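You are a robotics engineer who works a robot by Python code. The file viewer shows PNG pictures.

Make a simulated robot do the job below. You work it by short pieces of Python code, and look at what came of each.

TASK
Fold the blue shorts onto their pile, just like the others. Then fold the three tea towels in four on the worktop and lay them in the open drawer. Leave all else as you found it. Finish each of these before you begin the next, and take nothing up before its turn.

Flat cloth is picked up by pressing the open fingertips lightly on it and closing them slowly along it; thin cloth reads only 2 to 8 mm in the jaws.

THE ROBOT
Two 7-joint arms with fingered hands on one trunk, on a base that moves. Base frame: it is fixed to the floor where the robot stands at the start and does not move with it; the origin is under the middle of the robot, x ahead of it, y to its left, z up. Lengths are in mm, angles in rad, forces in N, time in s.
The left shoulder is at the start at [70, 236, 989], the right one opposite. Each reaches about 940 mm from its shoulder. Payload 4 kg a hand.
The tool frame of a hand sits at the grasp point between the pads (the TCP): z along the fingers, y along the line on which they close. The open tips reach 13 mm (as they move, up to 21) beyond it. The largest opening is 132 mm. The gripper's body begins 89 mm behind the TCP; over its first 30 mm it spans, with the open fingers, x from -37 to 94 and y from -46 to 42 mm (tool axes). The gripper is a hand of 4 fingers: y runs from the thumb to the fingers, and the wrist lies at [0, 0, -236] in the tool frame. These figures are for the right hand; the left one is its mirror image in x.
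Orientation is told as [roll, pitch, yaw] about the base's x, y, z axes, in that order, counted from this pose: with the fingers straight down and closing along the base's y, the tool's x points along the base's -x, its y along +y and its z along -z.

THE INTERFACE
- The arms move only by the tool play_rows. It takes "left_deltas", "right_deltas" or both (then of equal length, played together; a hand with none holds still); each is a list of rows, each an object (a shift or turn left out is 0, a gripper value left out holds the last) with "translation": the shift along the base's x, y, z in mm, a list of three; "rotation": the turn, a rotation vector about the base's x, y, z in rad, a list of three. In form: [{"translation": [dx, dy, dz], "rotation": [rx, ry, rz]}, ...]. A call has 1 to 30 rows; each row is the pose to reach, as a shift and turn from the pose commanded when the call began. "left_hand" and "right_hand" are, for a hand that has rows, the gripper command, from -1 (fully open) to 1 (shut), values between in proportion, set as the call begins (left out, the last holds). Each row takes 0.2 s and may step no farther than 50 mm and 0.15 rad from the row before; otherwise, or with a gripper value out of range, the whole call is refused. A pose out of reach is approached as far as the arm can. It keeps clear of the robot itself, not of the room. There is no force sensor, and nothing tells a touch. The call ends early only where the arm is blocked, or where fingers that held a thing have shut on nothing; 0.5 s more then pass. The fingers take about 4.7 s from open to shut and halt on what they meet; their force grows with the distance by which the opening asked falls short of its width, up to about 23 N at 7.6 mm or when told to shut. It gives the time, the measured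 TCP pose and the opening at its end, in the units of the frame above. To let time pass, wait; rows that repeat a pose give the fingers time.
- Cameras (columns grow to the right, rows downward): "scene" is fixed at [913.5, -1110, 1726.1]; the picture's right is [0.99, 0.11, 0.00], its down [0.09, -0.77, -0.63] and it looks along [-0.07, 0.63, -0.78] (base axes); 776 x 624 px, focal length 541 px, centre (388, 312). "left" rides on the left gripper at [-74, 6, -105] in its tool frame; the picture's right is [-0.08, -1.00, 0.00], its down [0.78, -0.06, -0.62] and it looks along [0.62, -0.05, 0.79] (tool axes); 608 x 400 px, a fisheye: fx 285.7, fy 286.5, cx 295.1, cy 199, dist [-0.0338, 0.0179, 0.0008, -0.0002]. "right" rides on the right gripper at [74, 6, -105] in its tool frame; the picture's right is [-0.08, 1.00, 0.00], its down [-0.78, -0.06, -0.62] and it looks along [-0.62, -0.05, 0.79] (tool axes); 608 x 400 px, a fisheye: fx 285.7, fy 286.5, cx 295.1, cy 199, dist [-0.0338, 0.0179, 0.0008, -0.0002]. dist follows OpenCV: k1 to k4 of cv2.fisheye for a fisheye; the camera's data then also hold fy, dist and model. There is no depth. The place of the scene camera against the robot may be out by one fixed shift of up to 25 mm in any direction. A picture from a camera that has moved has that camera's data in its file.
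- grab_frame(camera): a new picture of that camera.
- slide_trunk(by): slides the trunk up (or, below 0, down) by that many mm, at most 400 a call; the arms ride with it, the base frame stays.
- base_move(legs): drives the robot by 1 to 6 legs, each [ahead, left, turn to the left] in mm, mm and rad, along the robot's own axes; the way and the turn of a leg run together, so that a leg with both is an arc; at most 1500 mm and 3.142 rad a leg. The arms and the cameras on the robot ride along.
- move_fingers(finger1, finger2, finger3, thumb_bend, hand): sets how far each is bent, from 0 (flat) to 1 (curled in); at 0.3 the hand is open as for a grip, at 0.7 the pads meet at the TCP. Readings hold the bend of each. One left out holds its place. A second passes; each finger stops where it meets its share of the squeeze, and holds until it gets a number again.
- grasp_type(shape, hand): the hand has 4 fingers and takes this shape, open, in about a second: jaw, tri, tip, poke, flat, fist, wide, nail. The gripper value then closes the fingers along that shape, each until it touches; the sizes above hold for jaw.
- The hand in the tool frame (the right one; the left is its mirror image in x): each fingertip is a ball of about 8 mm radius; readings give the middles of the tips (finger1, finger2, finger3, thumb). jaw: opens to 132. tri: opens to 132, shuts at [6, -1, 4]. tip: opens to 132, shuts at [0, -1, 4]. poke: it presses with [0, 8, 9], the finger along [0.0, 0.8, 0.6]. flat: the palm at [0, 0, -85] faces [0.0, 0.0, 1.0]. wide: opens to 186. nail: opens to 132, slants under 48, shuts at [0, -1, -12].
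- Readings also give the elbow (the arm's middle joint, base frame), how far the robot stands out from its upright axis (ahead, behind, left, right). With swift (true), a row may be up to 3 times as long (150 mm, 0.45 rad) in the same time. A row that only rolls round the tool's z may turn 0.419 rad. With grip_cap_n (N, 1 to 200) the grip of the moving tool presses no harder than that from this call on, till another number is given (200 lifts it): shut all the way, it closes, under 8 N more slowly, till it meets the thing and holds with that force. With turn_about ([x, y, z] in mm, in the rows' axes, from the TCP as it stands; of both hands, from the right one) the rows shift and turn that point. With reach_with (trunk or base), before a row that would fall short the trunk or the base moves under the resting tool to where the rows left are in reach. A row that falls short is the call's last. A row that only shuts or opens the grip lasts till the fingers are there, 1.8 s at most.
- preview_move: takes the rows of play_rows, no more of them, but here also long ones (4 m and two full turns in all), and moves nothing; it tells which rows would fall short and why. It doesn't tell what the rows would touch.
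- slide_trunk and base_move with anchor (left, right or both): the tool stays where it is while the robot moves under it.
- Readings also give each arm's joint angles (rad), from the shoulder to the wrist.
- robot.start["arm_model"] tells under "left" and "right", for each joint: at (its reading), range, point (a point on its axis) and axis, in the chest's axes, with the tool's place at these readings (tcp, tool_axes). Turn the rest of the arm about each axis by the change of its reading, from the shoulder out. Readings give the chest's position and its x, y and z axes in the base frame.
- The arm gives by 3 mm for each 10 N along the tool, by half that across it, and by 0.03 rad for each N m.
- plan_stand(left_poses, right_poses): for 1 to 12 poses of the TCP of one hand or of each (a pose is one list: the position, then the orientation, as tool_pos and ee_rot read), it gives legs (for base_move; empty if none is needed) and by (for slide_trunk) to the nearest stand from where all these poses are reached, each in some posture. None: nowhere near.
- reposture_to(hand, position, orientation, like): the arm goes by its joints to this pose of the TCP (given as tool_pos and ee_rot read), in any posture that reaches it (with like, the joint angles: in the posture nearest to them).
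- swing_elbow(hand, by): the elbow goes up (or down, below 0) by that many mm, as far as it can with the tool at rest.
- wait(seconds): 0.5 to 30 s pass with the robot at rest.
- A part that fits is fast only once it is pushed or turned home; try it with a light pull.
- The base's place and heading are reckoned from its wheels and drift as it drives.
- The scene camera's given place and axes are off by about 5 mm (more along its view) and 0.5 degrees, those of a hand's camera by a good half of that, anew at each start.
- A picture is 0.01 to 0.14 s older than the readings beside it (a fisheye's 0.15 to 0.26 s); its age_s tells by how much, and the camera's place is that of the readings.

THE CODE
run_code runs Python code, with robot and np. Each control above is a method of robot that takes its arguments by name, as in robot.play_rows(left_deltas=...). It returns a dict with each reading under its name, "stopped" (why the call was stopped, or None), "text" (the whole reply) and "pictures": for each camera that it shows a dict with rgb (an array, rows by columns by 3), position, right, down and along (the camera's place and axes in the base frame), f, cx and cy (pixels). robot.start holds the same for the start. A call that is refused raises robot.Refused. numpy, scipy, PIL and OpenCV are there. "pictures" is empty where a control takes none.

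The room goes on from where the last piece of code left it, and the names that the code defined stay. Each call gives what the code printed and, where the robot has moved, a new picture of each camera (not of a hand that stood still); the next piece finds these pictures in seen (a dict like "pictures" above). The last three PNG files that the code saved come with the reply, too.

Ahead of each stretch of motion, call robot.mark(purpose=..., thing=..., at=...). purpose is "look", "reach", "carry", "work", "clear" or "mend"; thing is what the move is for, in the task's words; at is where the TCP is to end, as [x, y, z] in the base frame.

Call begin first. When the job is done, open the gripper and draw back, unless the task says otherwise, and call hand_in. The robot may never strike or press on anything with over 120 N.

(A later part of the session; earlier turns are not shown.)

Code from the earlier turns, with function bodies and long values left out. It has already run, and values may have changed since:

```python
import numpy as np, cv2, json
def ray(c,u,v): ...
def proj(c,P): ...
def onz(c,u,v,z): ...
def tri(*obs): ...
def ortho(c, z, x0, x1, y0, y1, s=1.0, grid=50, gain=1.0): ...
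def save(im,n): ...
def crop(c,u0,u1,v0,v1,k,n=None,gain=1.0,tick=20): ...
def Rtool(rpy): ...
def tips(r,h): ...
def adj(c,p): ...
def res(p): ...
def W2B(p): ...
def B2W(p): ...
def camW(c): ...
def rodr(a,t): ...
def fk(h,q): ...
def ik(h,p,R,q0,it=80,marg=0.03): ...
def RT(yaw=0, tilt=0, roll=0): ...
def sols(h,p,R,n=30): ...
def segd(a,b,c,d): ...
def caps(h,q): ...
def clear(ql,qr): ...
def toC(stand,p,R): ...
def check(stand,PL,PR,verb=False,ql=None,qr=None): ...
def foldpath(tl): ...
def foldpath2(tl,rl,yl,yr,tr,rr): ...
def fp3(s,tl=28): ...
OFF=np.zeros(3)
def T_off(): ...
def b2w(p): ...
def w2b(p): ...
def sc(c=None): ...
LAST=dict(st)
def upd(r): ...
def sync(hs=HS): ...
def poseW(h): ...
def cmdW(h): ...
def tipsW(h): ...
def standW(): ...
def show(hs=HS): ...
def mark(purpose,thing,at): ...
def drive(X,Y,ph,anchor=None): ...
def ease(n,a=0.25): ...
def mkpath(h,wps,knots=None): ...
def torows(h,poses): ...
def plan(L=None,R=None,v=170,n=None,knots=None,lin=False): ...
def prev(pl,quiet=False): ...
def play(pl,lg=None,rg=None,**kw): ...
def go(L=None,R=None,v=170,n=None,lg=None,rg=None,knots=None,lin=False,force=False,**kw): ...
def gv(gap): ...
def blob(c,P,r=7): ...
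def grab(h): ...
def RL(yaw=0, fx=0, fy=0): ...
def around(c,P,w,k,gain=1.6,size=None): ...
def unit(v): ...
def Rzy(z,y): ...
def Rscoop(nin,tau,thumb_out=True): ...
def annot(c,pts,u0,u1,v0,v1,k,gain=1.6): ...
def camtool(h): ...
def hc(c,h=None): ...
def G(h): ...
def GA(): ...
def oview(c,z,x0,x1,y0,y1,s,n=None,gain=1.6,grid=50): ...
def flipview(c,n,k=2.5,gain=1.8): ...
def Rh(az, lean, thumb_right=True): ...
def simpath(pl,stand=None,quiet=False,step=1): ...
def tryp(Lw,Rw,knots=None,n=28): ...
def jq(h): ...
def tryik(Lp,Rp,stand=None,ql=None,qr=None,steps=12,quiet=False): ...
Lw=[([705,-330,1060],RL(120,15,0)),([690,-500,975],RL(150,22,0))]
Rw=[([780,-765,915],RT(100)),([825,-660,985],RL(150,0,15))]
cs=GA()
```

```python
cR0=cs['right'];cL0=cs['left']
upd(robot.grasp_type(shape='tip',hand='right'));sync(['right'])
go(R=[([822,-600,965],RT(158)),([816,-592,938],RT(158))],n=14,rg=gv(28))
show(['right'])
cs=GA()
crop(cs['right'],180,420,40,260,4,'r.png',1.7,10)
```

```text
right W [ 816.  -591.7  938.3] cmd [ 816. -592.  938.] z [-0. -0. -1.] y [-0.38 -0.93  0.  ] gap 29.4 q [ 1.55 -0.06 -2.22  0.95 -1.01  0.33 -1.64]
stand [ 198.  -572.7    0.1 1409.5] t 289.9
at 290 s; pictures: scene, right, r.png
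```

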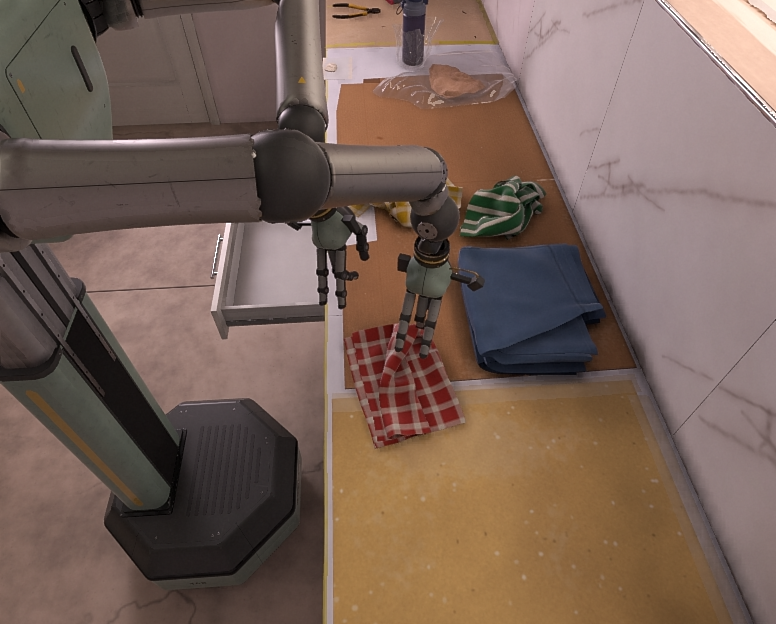

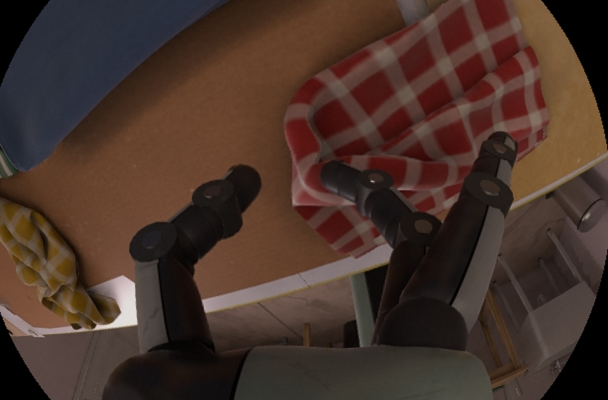

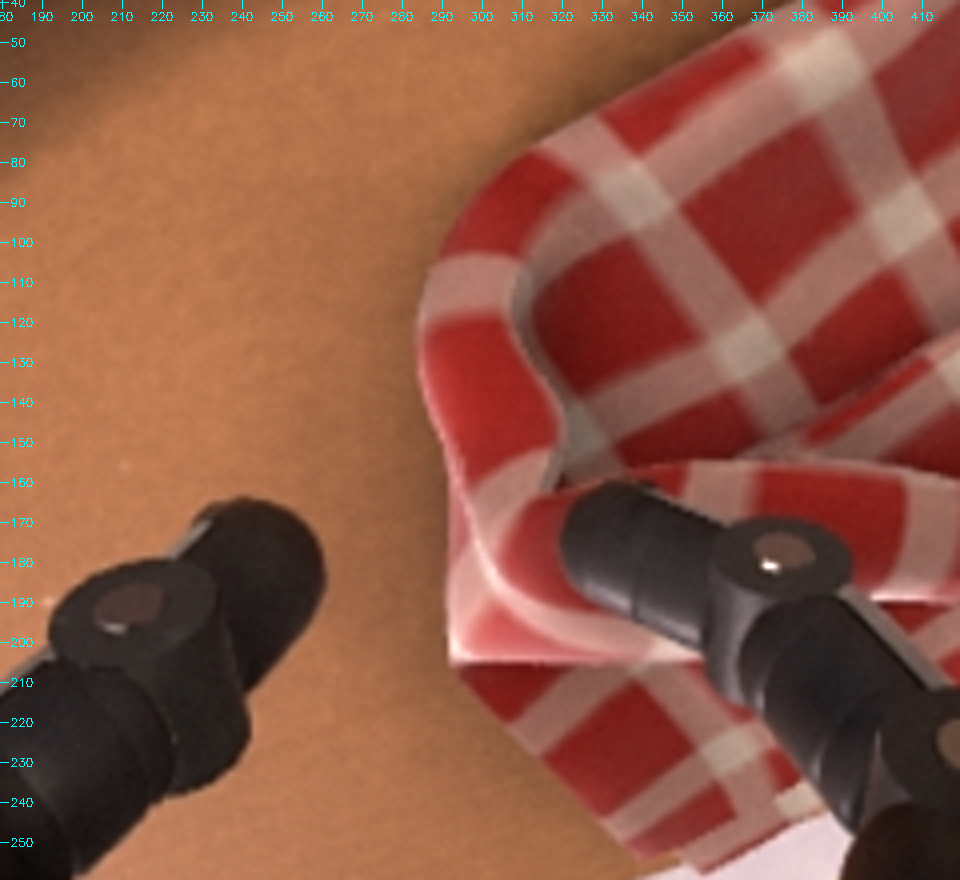

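```python
c=cs['right']
for nm,a,b in[('#5 in',(308,111),(269,117)),('#5 out',(286,112),(258,117)),('#6 in',(316,157),(272,152)),('kink',(313,163),(266,158)),('#7',(360,155),(305,151)),('#4x',(338,89),(291,96)),('bulge',(321,145),(279,145)),('crest',(293,204),(273,180))]:
    print(nm,tri((c,*a),(cR0,*b)))
```

```text
#5 in (array([ 826.9, -608.4,  880.1]), [1.1, 1.1])
#5 out (array([ 829.6, -594.2,  871.7]), [1.0, 1.0])
#6 in (array([ 806. , -602.9,  901.6]), [1.0, 1.0])
kink (array([ 808. , -601.4,  910.8]), [0.8, 0.8])
#7 (array([ 793.8, -627.4,  899.3]), [0.5, 0.5])
#4x (array([ 829.8, -631.4,  869.5]), [1.9, 1.9])
bulge (array([ 806.4, -607.4,  893. ]), [0.2, 0.2])
crest (array([ 769.7, -569.2,  885.4]), [1.9, 1.9])
at 290 s; pictures: none, as the robot has not moved
```

```python
tgt=np.array([818,-603,884])
go(R=[(tgt,RT(164))],n=5)
go(R=[tgt],n=7,rg=1)
show(['right']);c0=G('right')
go(R=[([828,-580,905],RL(172,-3,5)),([838,-562,935],RL(180,-8,20))],n=8)
show(['right'])
cs=GA()
crop(c0,180,420,40,260,3,'r0.png',1.7,10)
crop(cs['right'],150,550,0,330,2,'r.png',1.7)
crop(cs['scene'],335,475,290,450,6,'s.png',1.4)
```

```text
right W [ 817.3 -603.2  883.5] cmd [ 818. -603.  884.] z [ 0. -0. -1.] y [-0.28 -0.96  0.  ] gap 0.0 q [ 1.4  -0.08 -2.2   0.78 -1.    0.28 -1.86]
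stand [ 198.  -572.7    0.1 1409.4] t 295.9
right W [ 836.7 -562.2  935.2] cmd [ 838. -562.  935.] z [-0.14  0.34 -0.93] y [-0.   -0.94 -0.34] gap 0.0 q [ 1.44 -0.05 -2.2   0.65 -0.84  0.71 -2.21]
stand [ 198.  -572.7    0.1 1409.4] t 298.7
at 299 s; pictures: scene, right, r0.png, r.png, s.png
```

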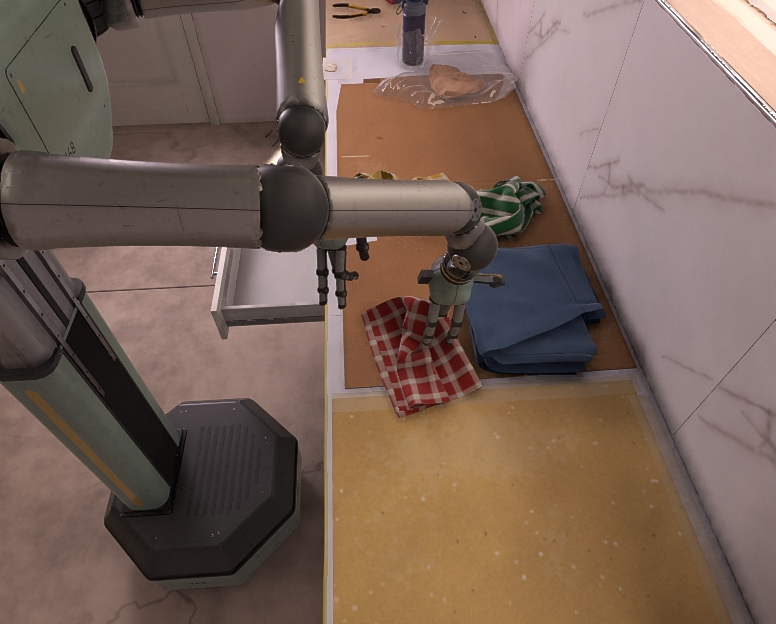

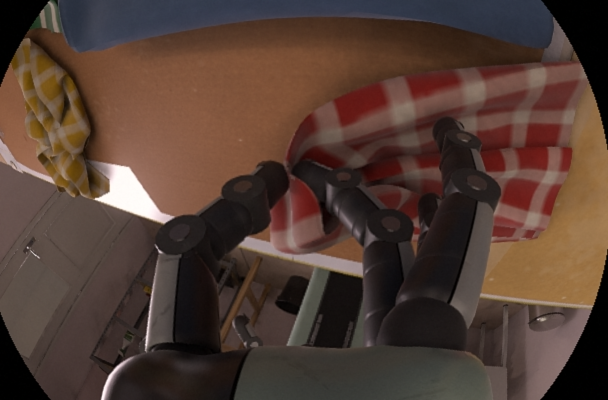

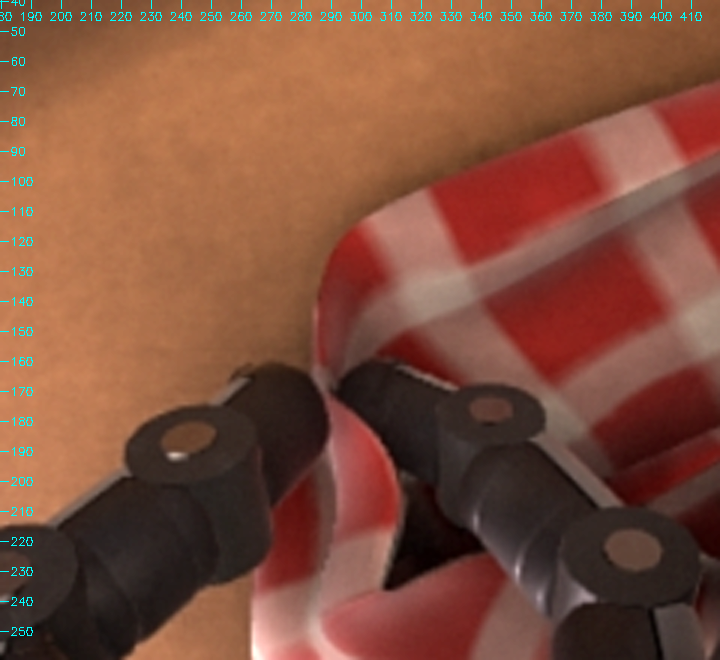

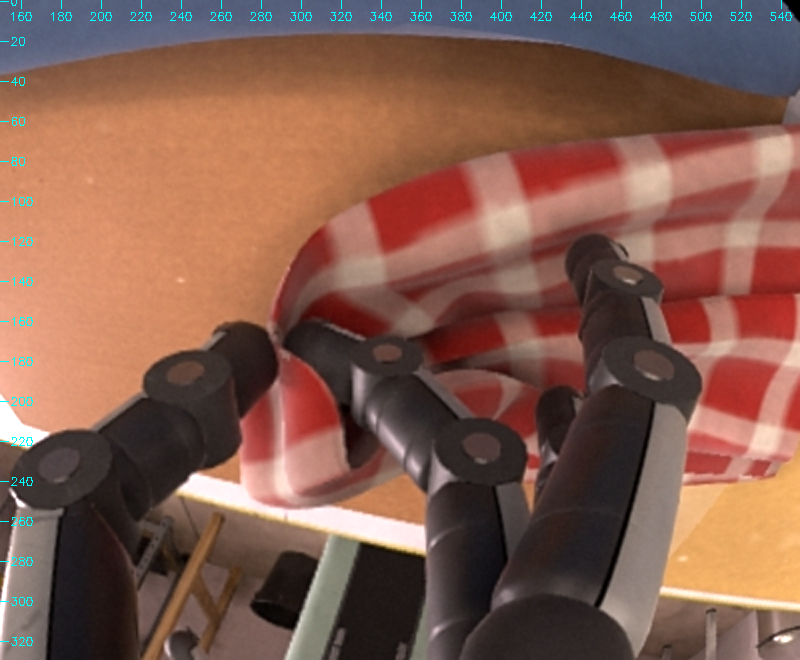

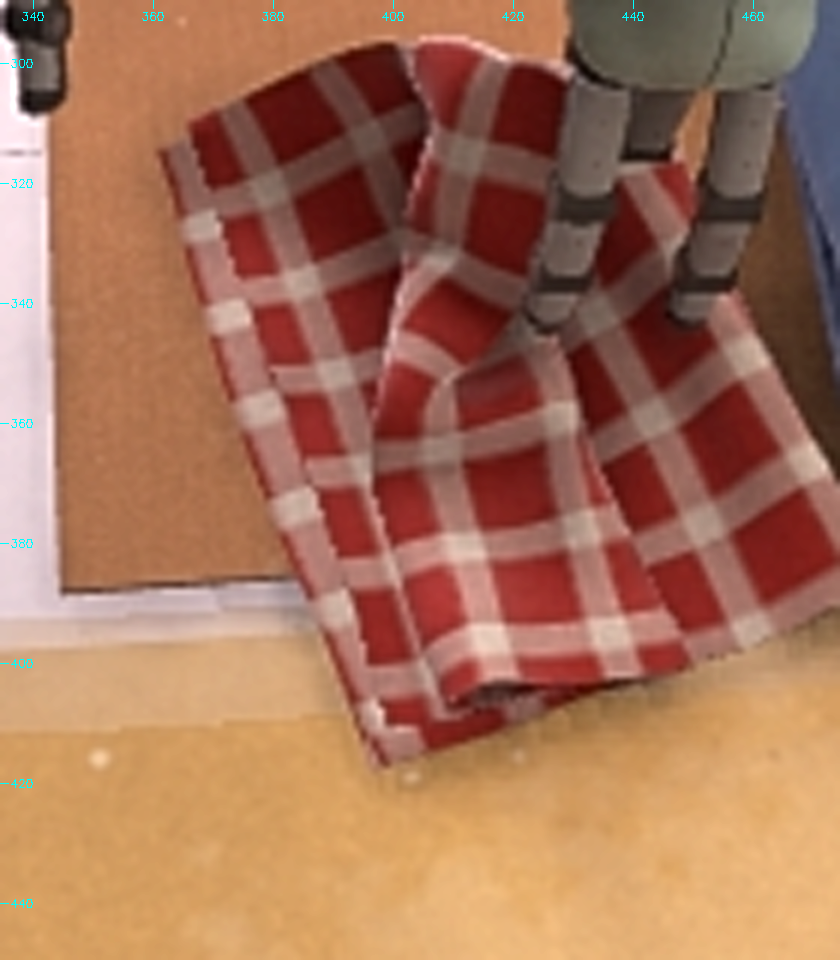

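```python
print(onz(cs['scene'],361,315,859).round(),onz(cs['scene'],366,311,864).round(),onz(cs['scene'],373.5,307,868).round(),onz(cs['scene'],387,300,880).round(),onz(cs['scene'],481,386,859).round())
Lw=[([705,-512,950],RT(180,-24)),([712,-528,915],RT(198,-25))]
if tryp(Lw,None,None,8):
    go(Lw,None,n=8,lg=gv(26))
    show(['left'])
    cs=GA()
    crop(cs['left'],120,460,0,300,3,'l.png',1.7)
    oview(cs['left'],866,640,880,-680,-440,3,'o.png',1.6)
```

```text
[ 699. -530.  859.] [ 710. -524.  864.] [ 726. -518.  868.] [ 754. -511.  880.] [ 916. -717.  859.]
n 8 every row is in reach
left W [ 713.8 -527.1  914.7] cmd [ 712. -528.  915.] z [ 0.4   0.13 -0.91] y [ 0.31 -0.95 -0.  ] gap 26.5 q [ 1.36  0.15 -1.96  1.64 -1.28 -0.67  1.85]
stand [ 198.  -572.7    0.1 1408.8] t 301.5
at 302 s; pictures: scene, left, l.png, o.png
```

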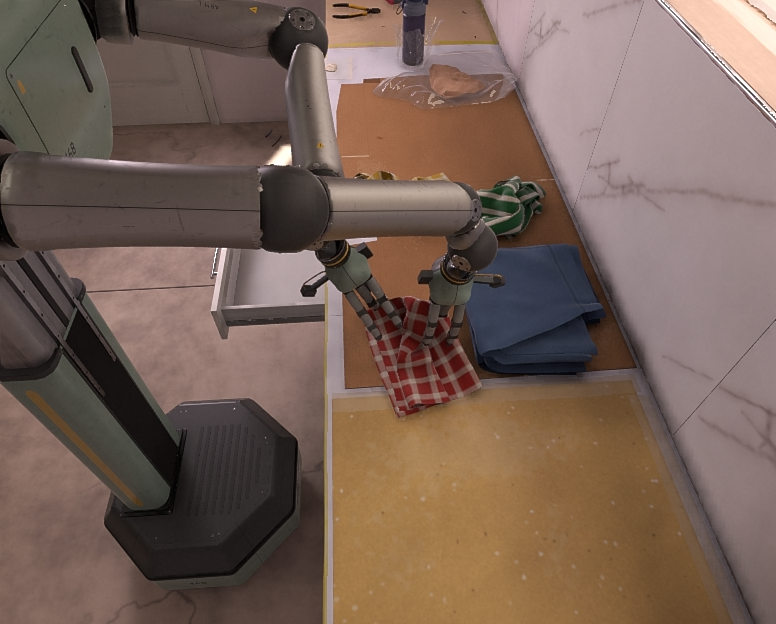

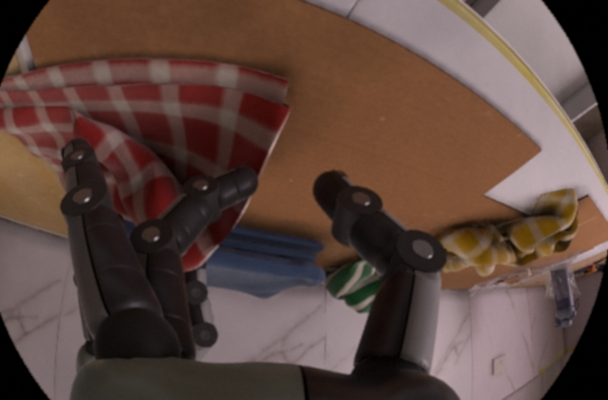

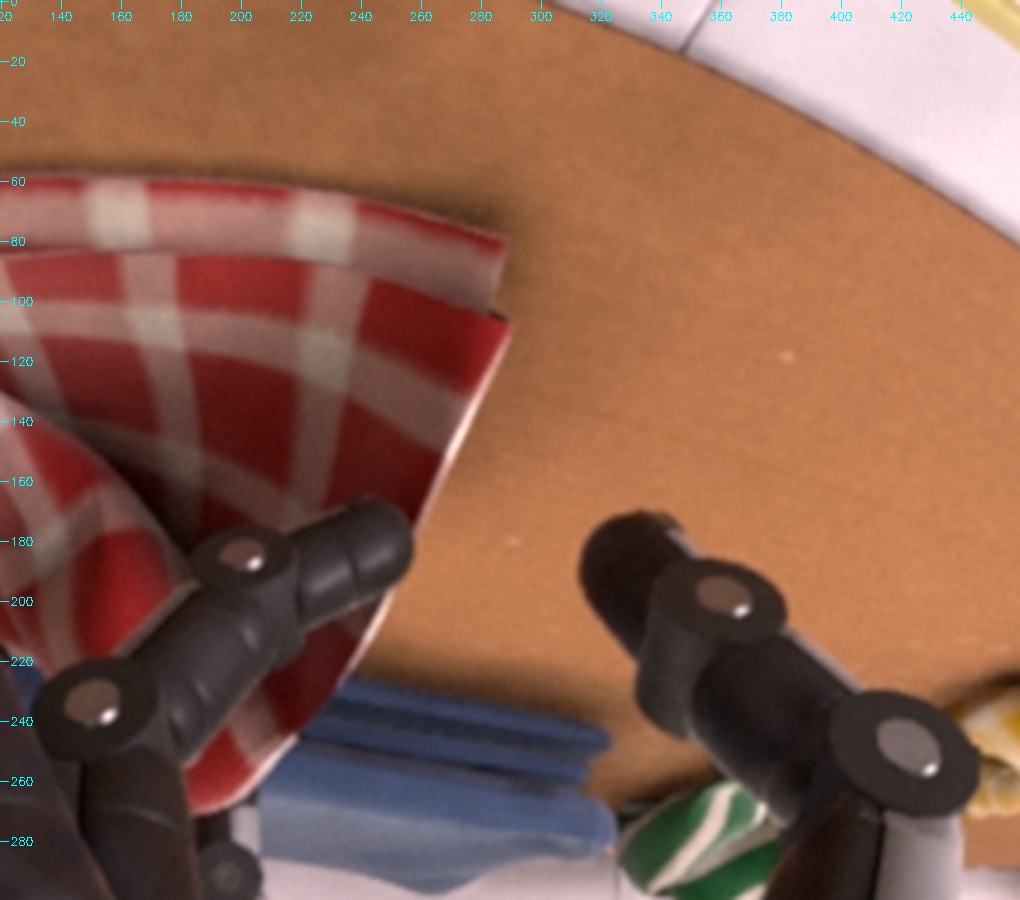

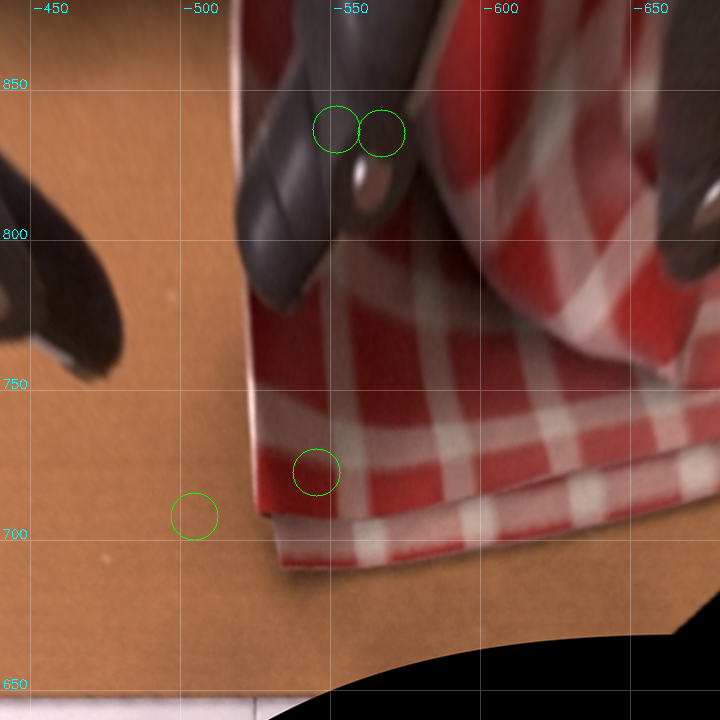

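```python
c=cs['left'];s=cs['scene']
for a,b in[((288,80),(361,315)),((290,107),(366,311)),((272,143),(373.5,307)),((243,213),(387,300)),((228,76),(368,327)),((230,122),(379,321))]: print(tri((c,*a),(s,*b)))
print(tipsW('left').round(1))
```

```text
(array([ 698.2, -530.9,  858.6]), [1.3, 1.3])
(array([ 709.5, -525.5,  865.5]), [0.3, 0.3])
(array([ 725.2, -529.2,  881.1]), [0.6, 0.6])
(array([ 752.7, -536.5,  912. ]), [1.1, 1.1])
(array([ 710.6, -561.6,  855.3]), [2.2, 2.2])
(array([ 734.7, -553.9,  865.5]), [0.5, 0.5])
[[ 720.6 -631.1  915.2]
 [ 722.5 -545.5  910.5]
 [ 760.2 -617.8  934.3]
 [ 707.7 -504.7  912. ]]
at 302 s; pictures: none, as the robot has not moved
```

```python
tgt=np.array([727,-540,874.5])
Lw=[([718,-533,898],RT(180,-22)),(tgt,RT(170,-20))]
if tryp(Lw,None,None,8):
    go(Lw,None,n=6,lg=gv(31))
    c0=G('left')
    go([tgt],None,n=7,lg=1)
    show()
    cs=GA()
    crop(c0,120,460,0,300,2,'l0.png',1.7)
    crop(cs['left'],120,460,0,300,3,'l.png',1.7)
```

```text
n 8 every row is in reach
left W [ 728.5 -539.1  874.9] cmd [ 727.  -540.   874.5] z [ 0.34 -0.06 -0.94] y [-0.18 -0.98 -0.  ] gap 0.0 q [ 1.38  0.24 -2.09  1.59 -0.85 -0.52  1.11]
right W [ 836.5 -562.5  935.1] cmd [ 838. -562.  935.] z [-0.14  0.34 -0.93] y [-0.   -0.94 -0.34] gap 0.0 q [ 1.44 -0.05 -2.2   0.65 -0.84  0.71 -2.21]
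stand [ 198.  -572.7    0.1 1409.5] t 306.2
at 306 s; pictures: scene, left, l0.png, l.png
```

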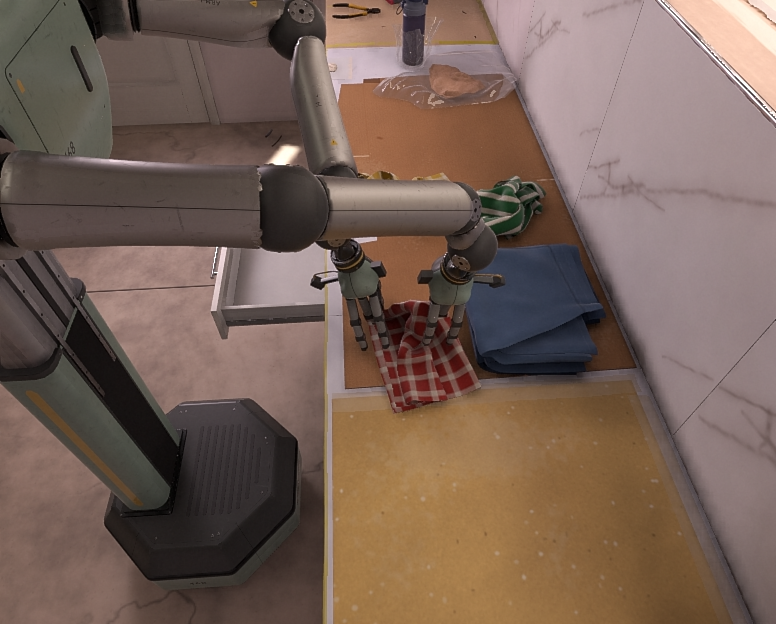

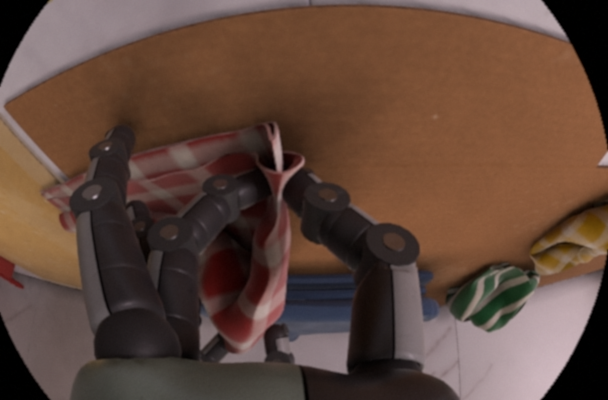

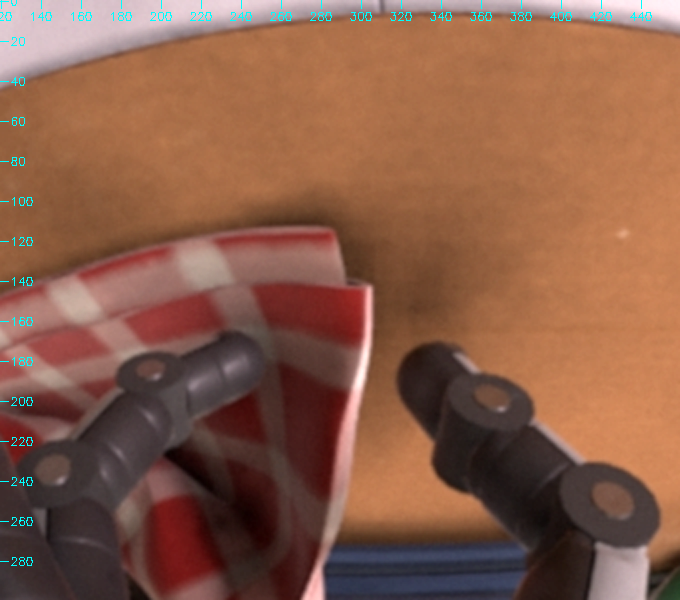

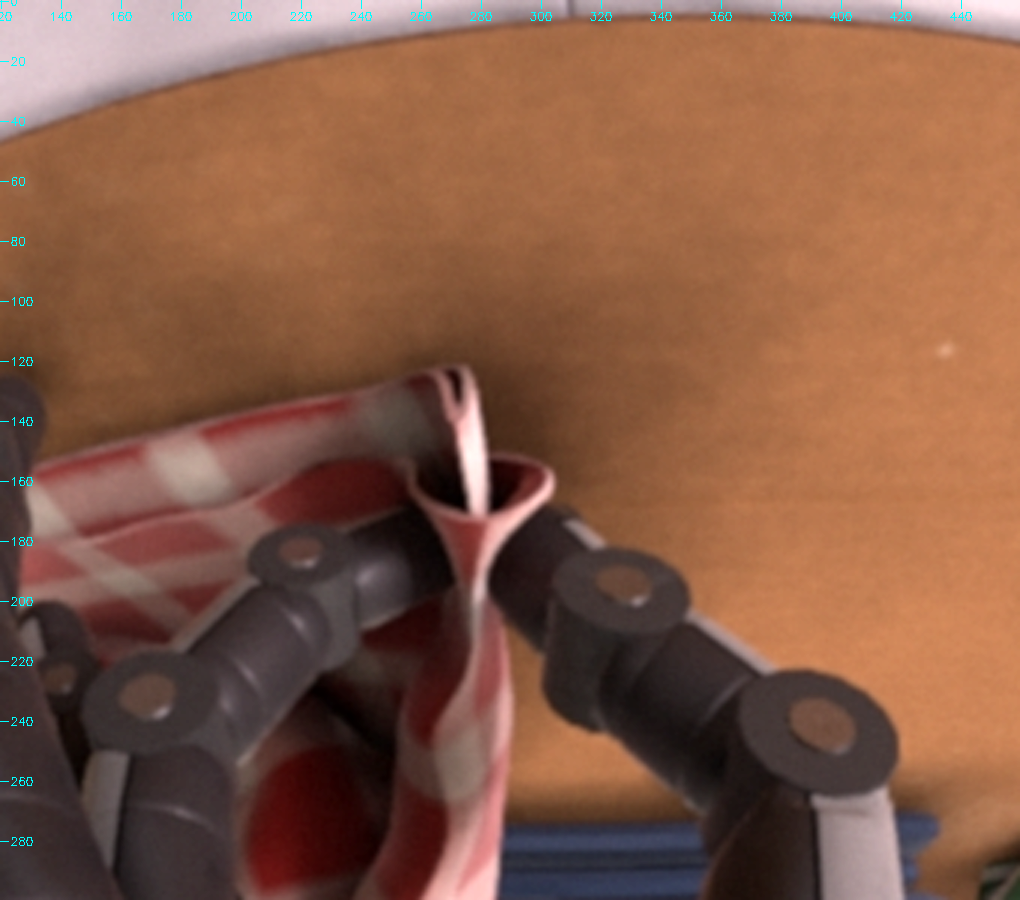

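```python
Lw=[([714,-545,990],RT(176,-22)),([692,-540,1125],RL(168,22,-6)),([640,-515,1145],RL(130,20,-14)),([612,-507,1140],RL(90,18,-15))]
Rw=[([842,-562,1005],RL(178,-10,20)),([819,-577,1119],RL(166,-8,24)),([730,-612,1133],RL(130,2,34)),([612,-639,1127],RL(90,15,40))]
pl=plan(Lw,Rw,v=110,knots=[.25,.5,.75,1])
print([round(float(np.linalg.norm(a[0]-b[0]))) for a,b in zip(pl['left'],pl['right'])])
if prev(pl):
    mark('mend','red tea towel: re-hang by the fold',[612,-639,1127])
    play(pl);show()
    cs=GA()
    crop(cs['left'],100,500,0,400,2,'l.png',1.7)
    crop(cs['right'],100,500,0,400,2,'r.png',1.7)
    crop(cs['scene'],260,420,180,400,4,'s.png',1.4)
```

```text
[128, 128, 128, 127, 127, 127, 126, 126, 126, 126, 127, 127, 128, 128, 129, 130, 131, 132, 132, 132, 132, 132, 132, 132, 132, 132, 133, 133, 133, 133, 133, 133, 134, 134, 134, 134, 133, 132, 131, 130, 129, 129, 128, 128, 128, 129, 129, 130, 131, 131, 132, 132, 133]
n 53 every row is in reach
left W [ 613.3 -507.4 1140.1] cmd [ 612. -507. 1140.] z [ 0.31 -0.25 -0.92] y [-0.95 -0.09 -0.3 ] gap 0.0 q [ 1.97  0.59 -1.91  2.44 -1.08 -0.24  0.28]
right W [ 611.  -639.5 1126.4] cmd [ 612. -639. 1127.] z [ 0.26  0.62 -0.74] y [-0.97  0.16 -0.2 ] gap 0.0 q [ 1.31  1.11 -1.47  2.44 -0.83 -0.23 -0.31]
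stand [ 198.  -572.7    0.1 1408.9] t 318.8
at 320 s; pictures: scene, right, left, l.png, r.png, s.png
```

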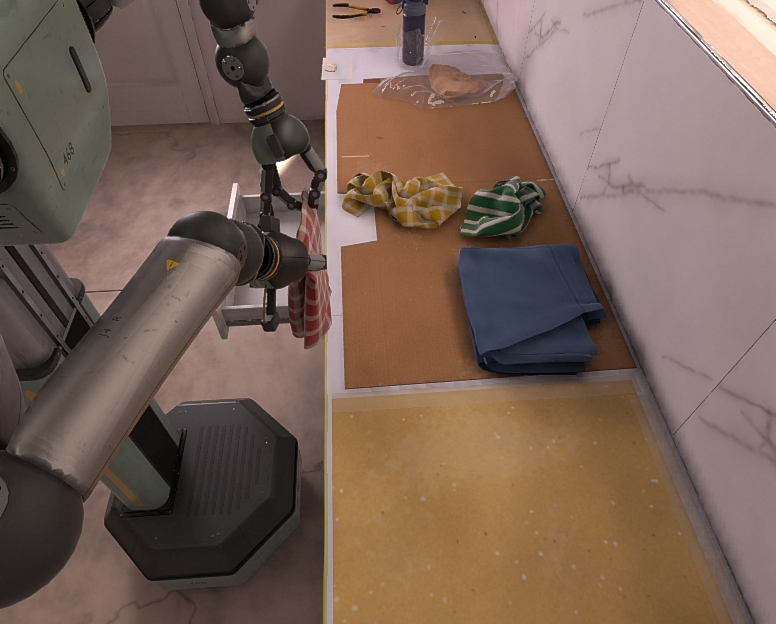

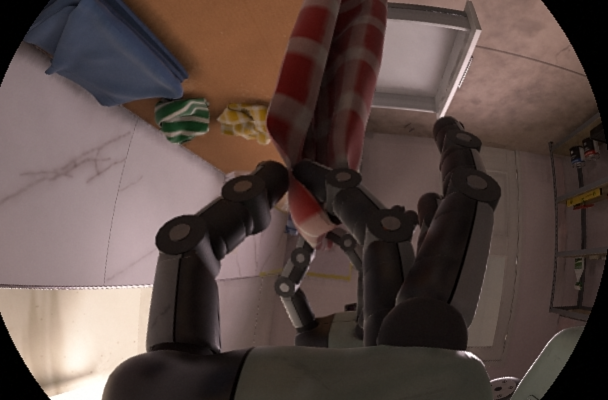

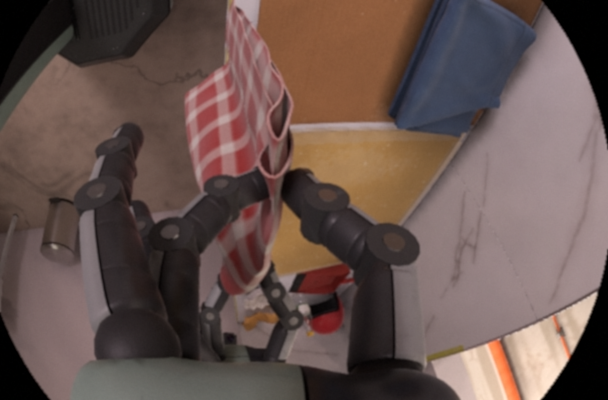

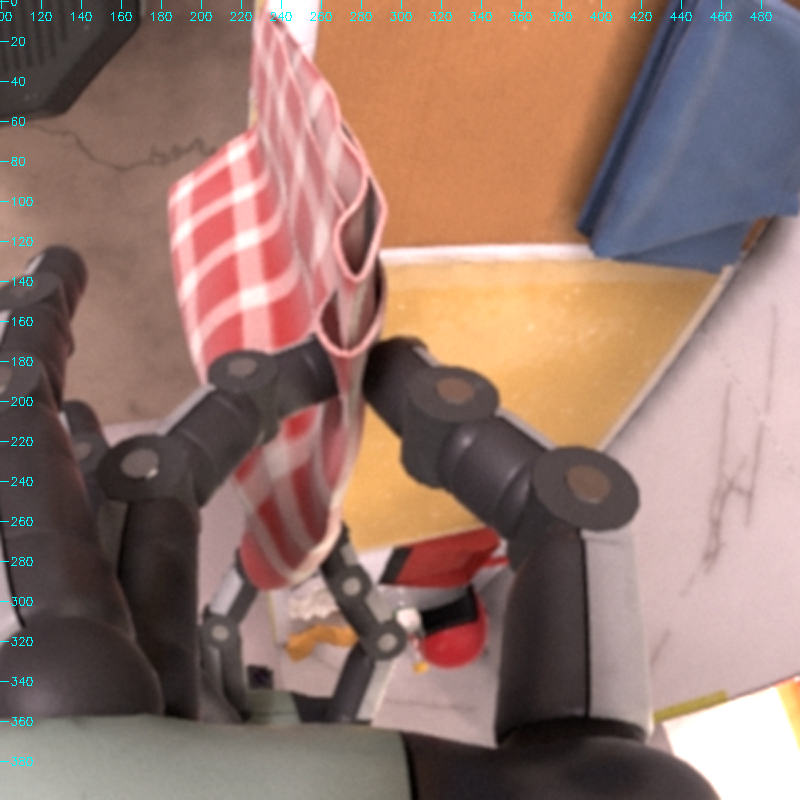

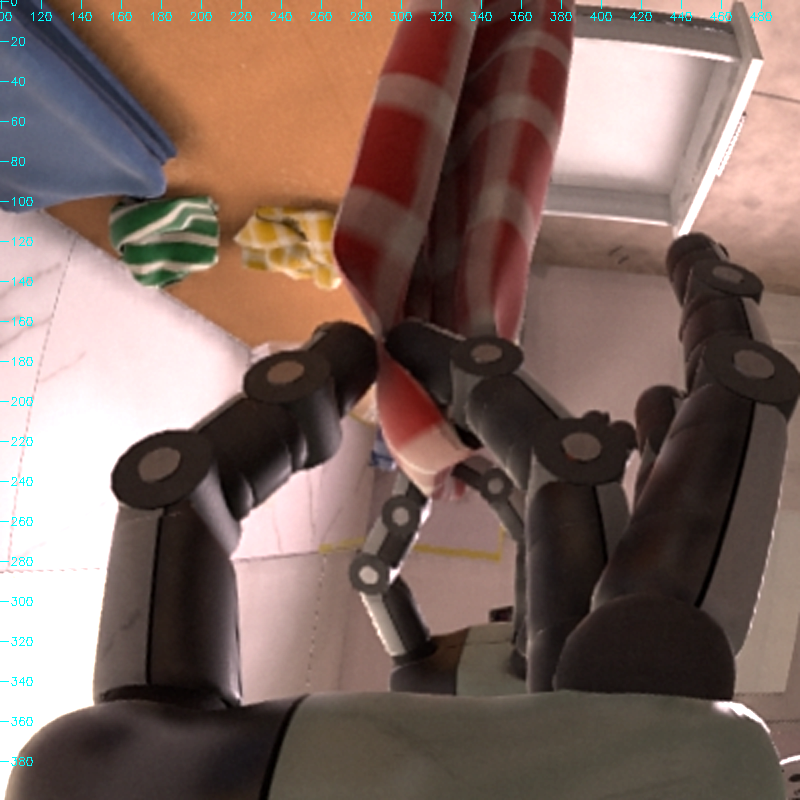

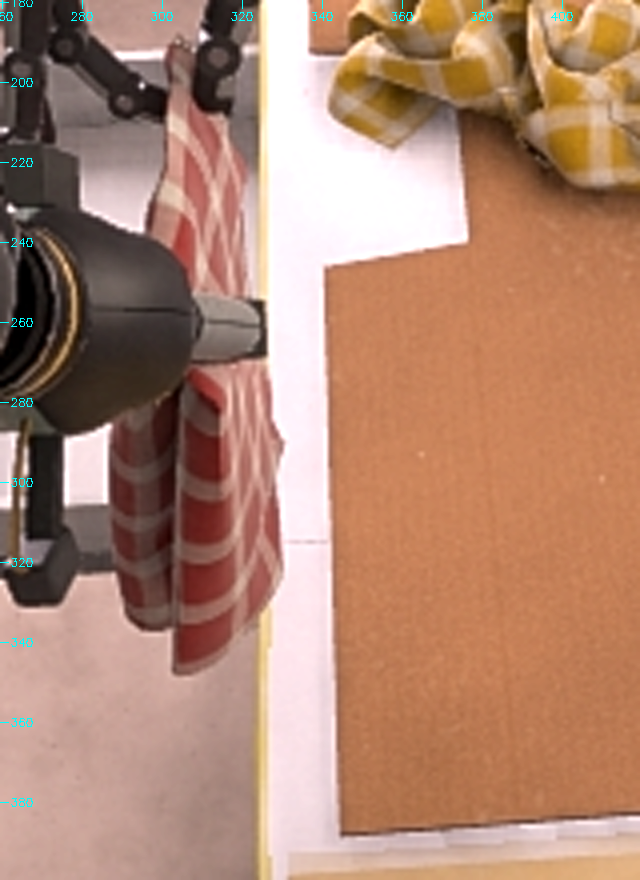

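```python
go([([612,-503,1140],RL(90,18,-15))],[([614,-644,1126],RL(90,10,42))],n=5)
show()
cs=GA()
crop(cs['left'],150,350,0,330,3,'l.png',1.7)
crop(cs['right'],220,420,0,330,3,'r.png',1.7)
crop(cs['scene'],260,380,180,380,5,'s.png',1.4)
```

```text
left W [ 613.6 -503.6 1139.5] cmd [ 612. -503. 1140.] z [ 0.31 -0.25 -0.92] y [-0.95 -0.09 -0.3 ] gap 0.0 q [ 1.97  0.61 -1.91  2.45 -1.08 -0.24  0.27]
right W [ 612.3 -643.7 1126. ] cmd [ 614. -644. 1126.] z [ 0.17  0.66 -0.73] y [-0.98  0.12 -0.13] gap 0.0 q [ 1.33  1.14 -1.49  2.38 -0.79 -0.08 -0.37]
stand [ 198.  -572.7    0.1 1408.8] t 320.9
at 322 s; pictures: scene, right, left, l.png, r.png, s.png
```

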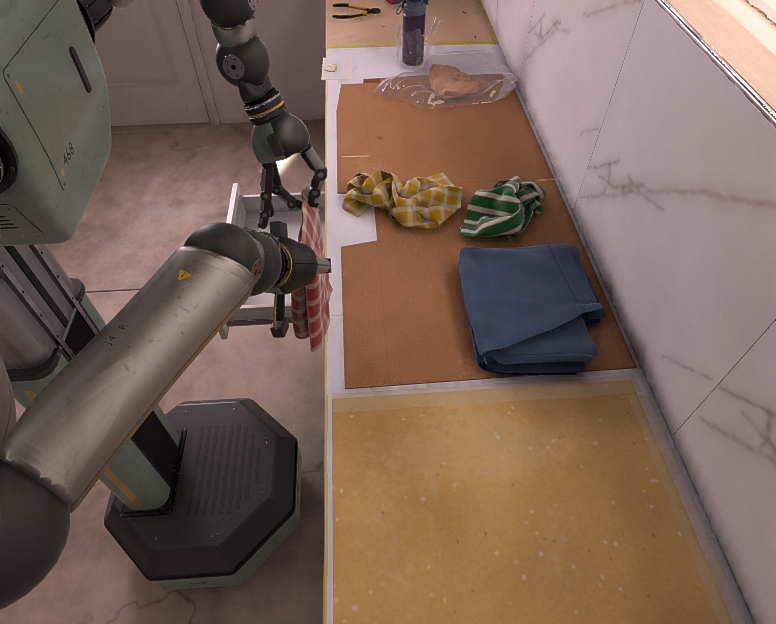

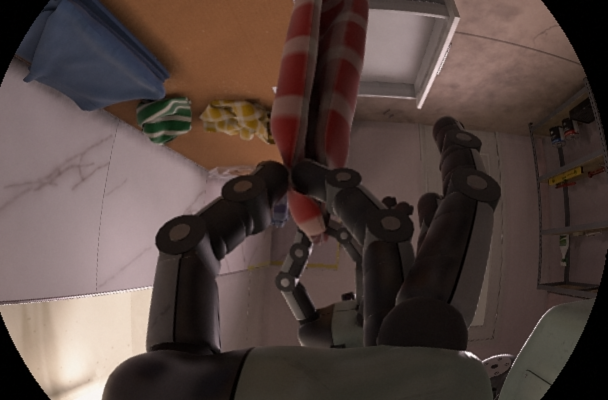

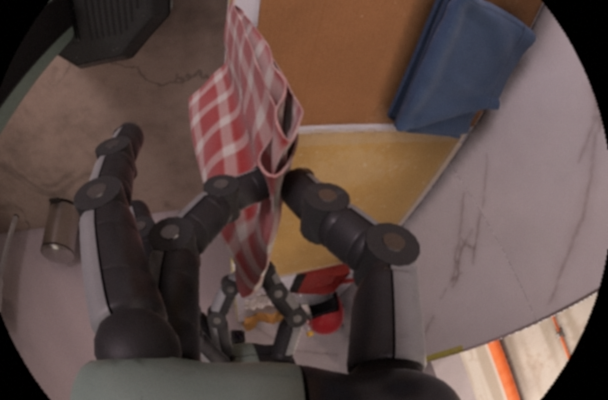

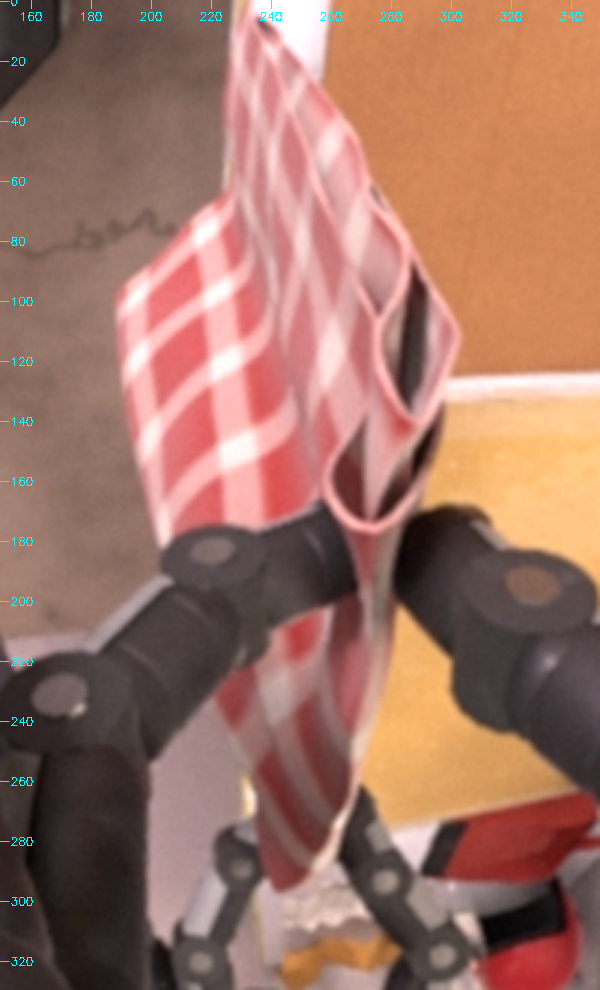

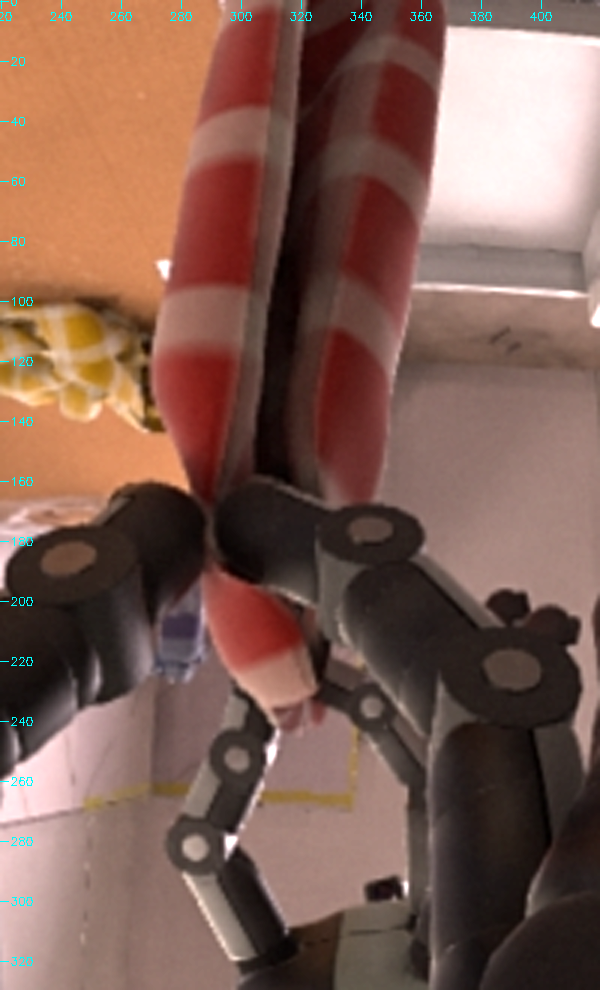

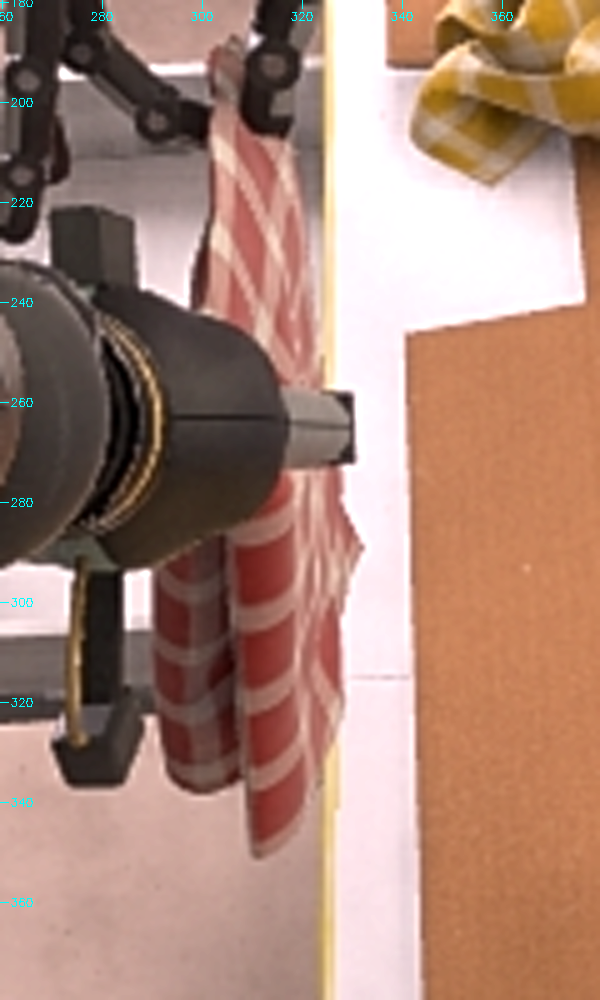

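```python
print(LAST['stands out'])
mark('carry','red tea towel',[594,60,1126])
r=drive(180,130,0)
show()
cs=GA()
oview(cs['scene'],856,560,1100,-350,400,1.3,'s.png',1.3)
oview(cs['left'],856,560,1100,-350,400,1.3,'l.png',1.5)
```

```text
[460.0, 290.0, 480.0, 600.0]
left W [ 599.9  192.6 1139.6] cmd [ 599.9  192.6 1139.6] z [ 0.3  -0.25 -0.92] y [-0.95 -0.07 -0.3 ] gap 0.0 q [ 1.97  0.61 -1.91  2.45 -1.08 -0.24  0.27]
right W [ 596.7   51.9 1126.3] cmd [ 596.7   51.9 1126.3] z [ 0.19  0.66 -0.73] y [-0.98  0.13 -0.13] gap 0.0 q [ 1.33  1.14 -1.49  2.38 -0.79 -0.08 -0.37]
stand [ 186.1  132.    -1.  1408.6] t 326.2
at 327 s; pictures: scene, right, left, s.png, l.png
```

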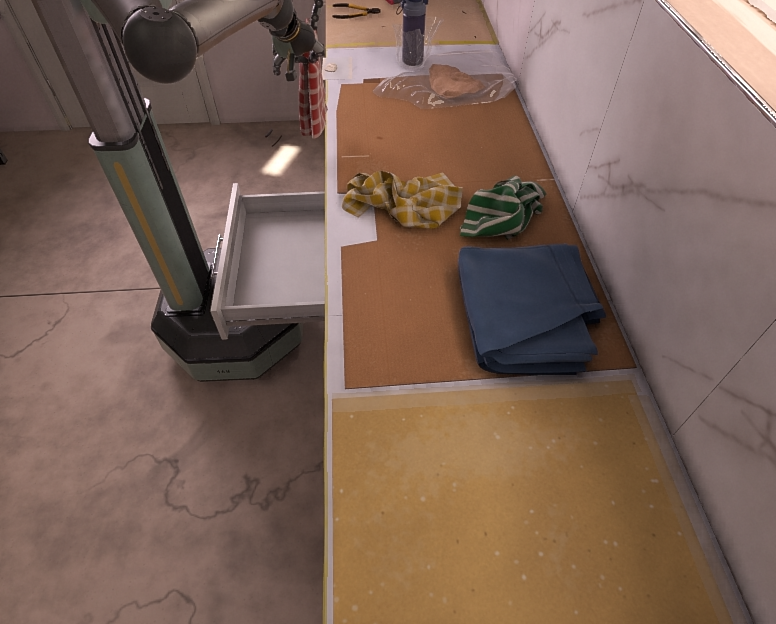

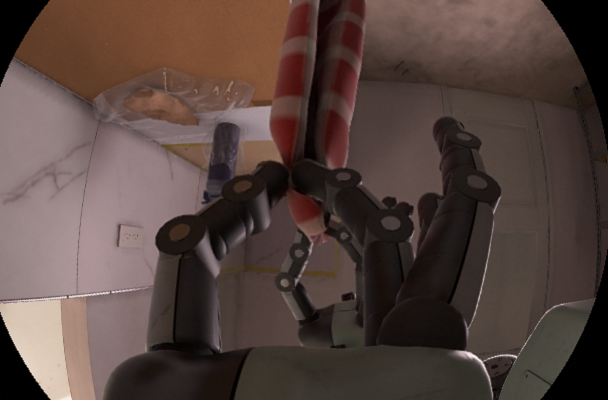

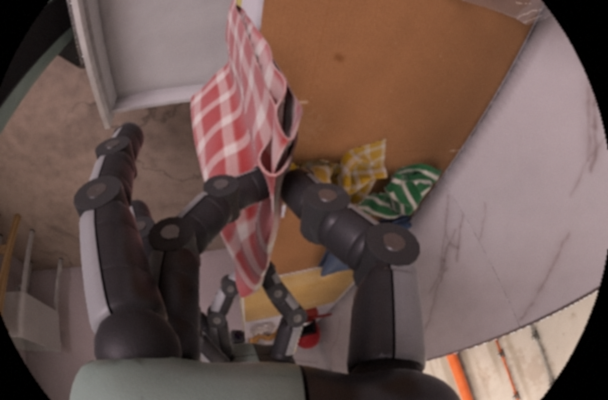

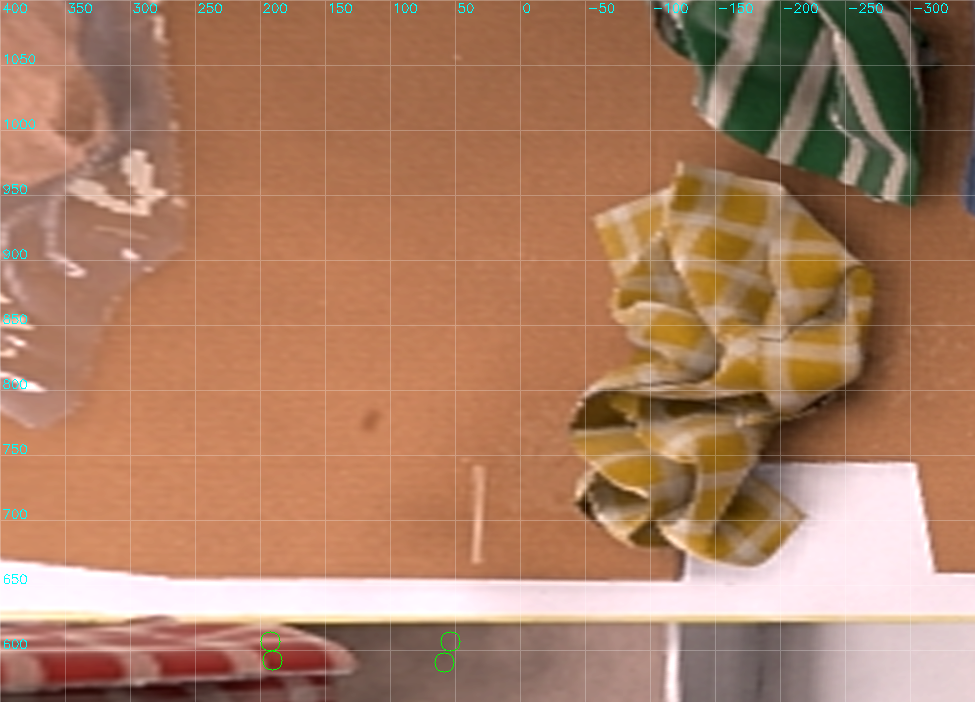

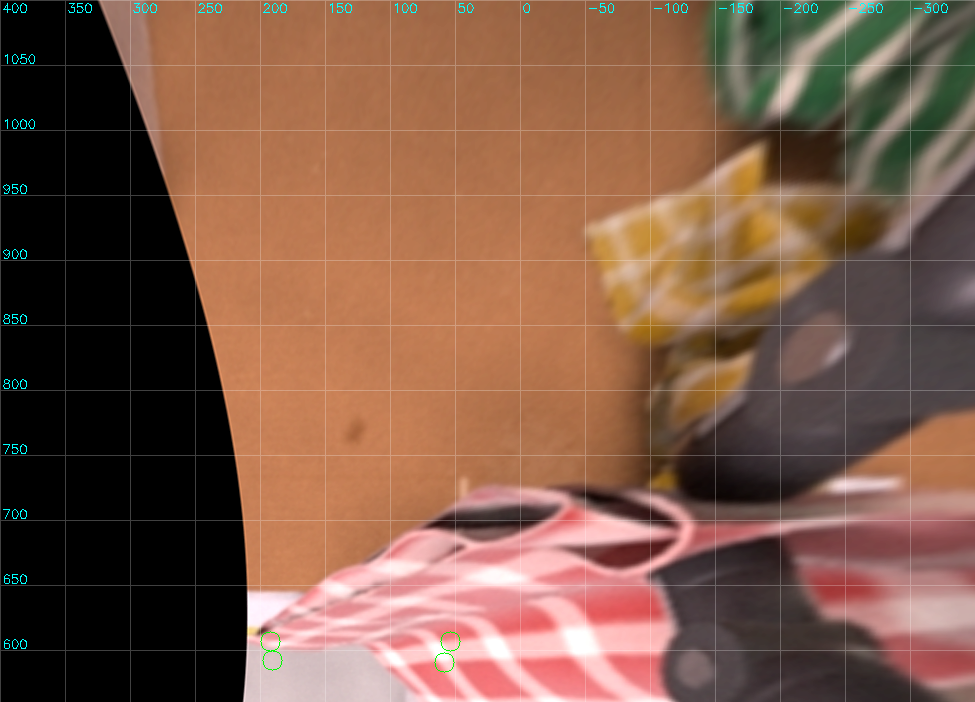

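```python
OFF[0]+=8;OFF[1]+=-10
print(cmdW('left')[0].round(),cmdW('right')[0].round())
XZ=[(608,1096),(668,1074),(735,1045),(805,982),(860,910),(877,886)]
dR=[(0,-14),(-3,-14),(-7,-12),(-12,-8),(-16,0),(-16,6)]
Lw=[([x,190,z],RL(90,f,-14)) for (x,z),f in zip(XZ,[16,14,12,10,7,5])]
Rw=[([x+a,50,z+b],RL(90,f,l)) for (x,z),(a,b),f,l in zip(XZ,dR,[10,9,8,7,6,5],[42,42,40,36,31,29])]
pl=plan(Lw,Rw,v=95)
if prev(pl):
    mark('work','red tea towel: lay down folded in four',[861,50,892])
    play(pl);show()
    cs=GA()
    oview(cs['scene'],862,560,1000,-100,350,2,'s.png',1.3)
    crop(cs['left'],0,420,0,400,2,'l.png',1.7)
    crop(cs['right'],180,608,0,400,2,'r.png',1.7)
```

```text
[ 608.  183. 1140.] [ 605.   42. 1126.]
n 24 every row is in reach
left W [877.6 188.  886. ] cmd [877. 190. 886.] z [ 0.09 -0.25 -0.97] y [-1.   -0.02 -0.09] gap 0.0 q [ 1.38  0.11 -2.16  0.75 -0.73  0.39 -0.67]
right W [861.4  51.5 892.1] cmd [861.  50. 892.] z [ 0.08  0.49 -0.87] y [-1.    0.04 -0.07] gap 0.0 q [ 1.24  0.27 -1.77  0.79 -0.79  0.36 -0.96]
stand [ 194.1  122.    -1.  1409.1] t 332.0
at 332 s; pictures: scene, right, left, s.png, l.png, r.png
```

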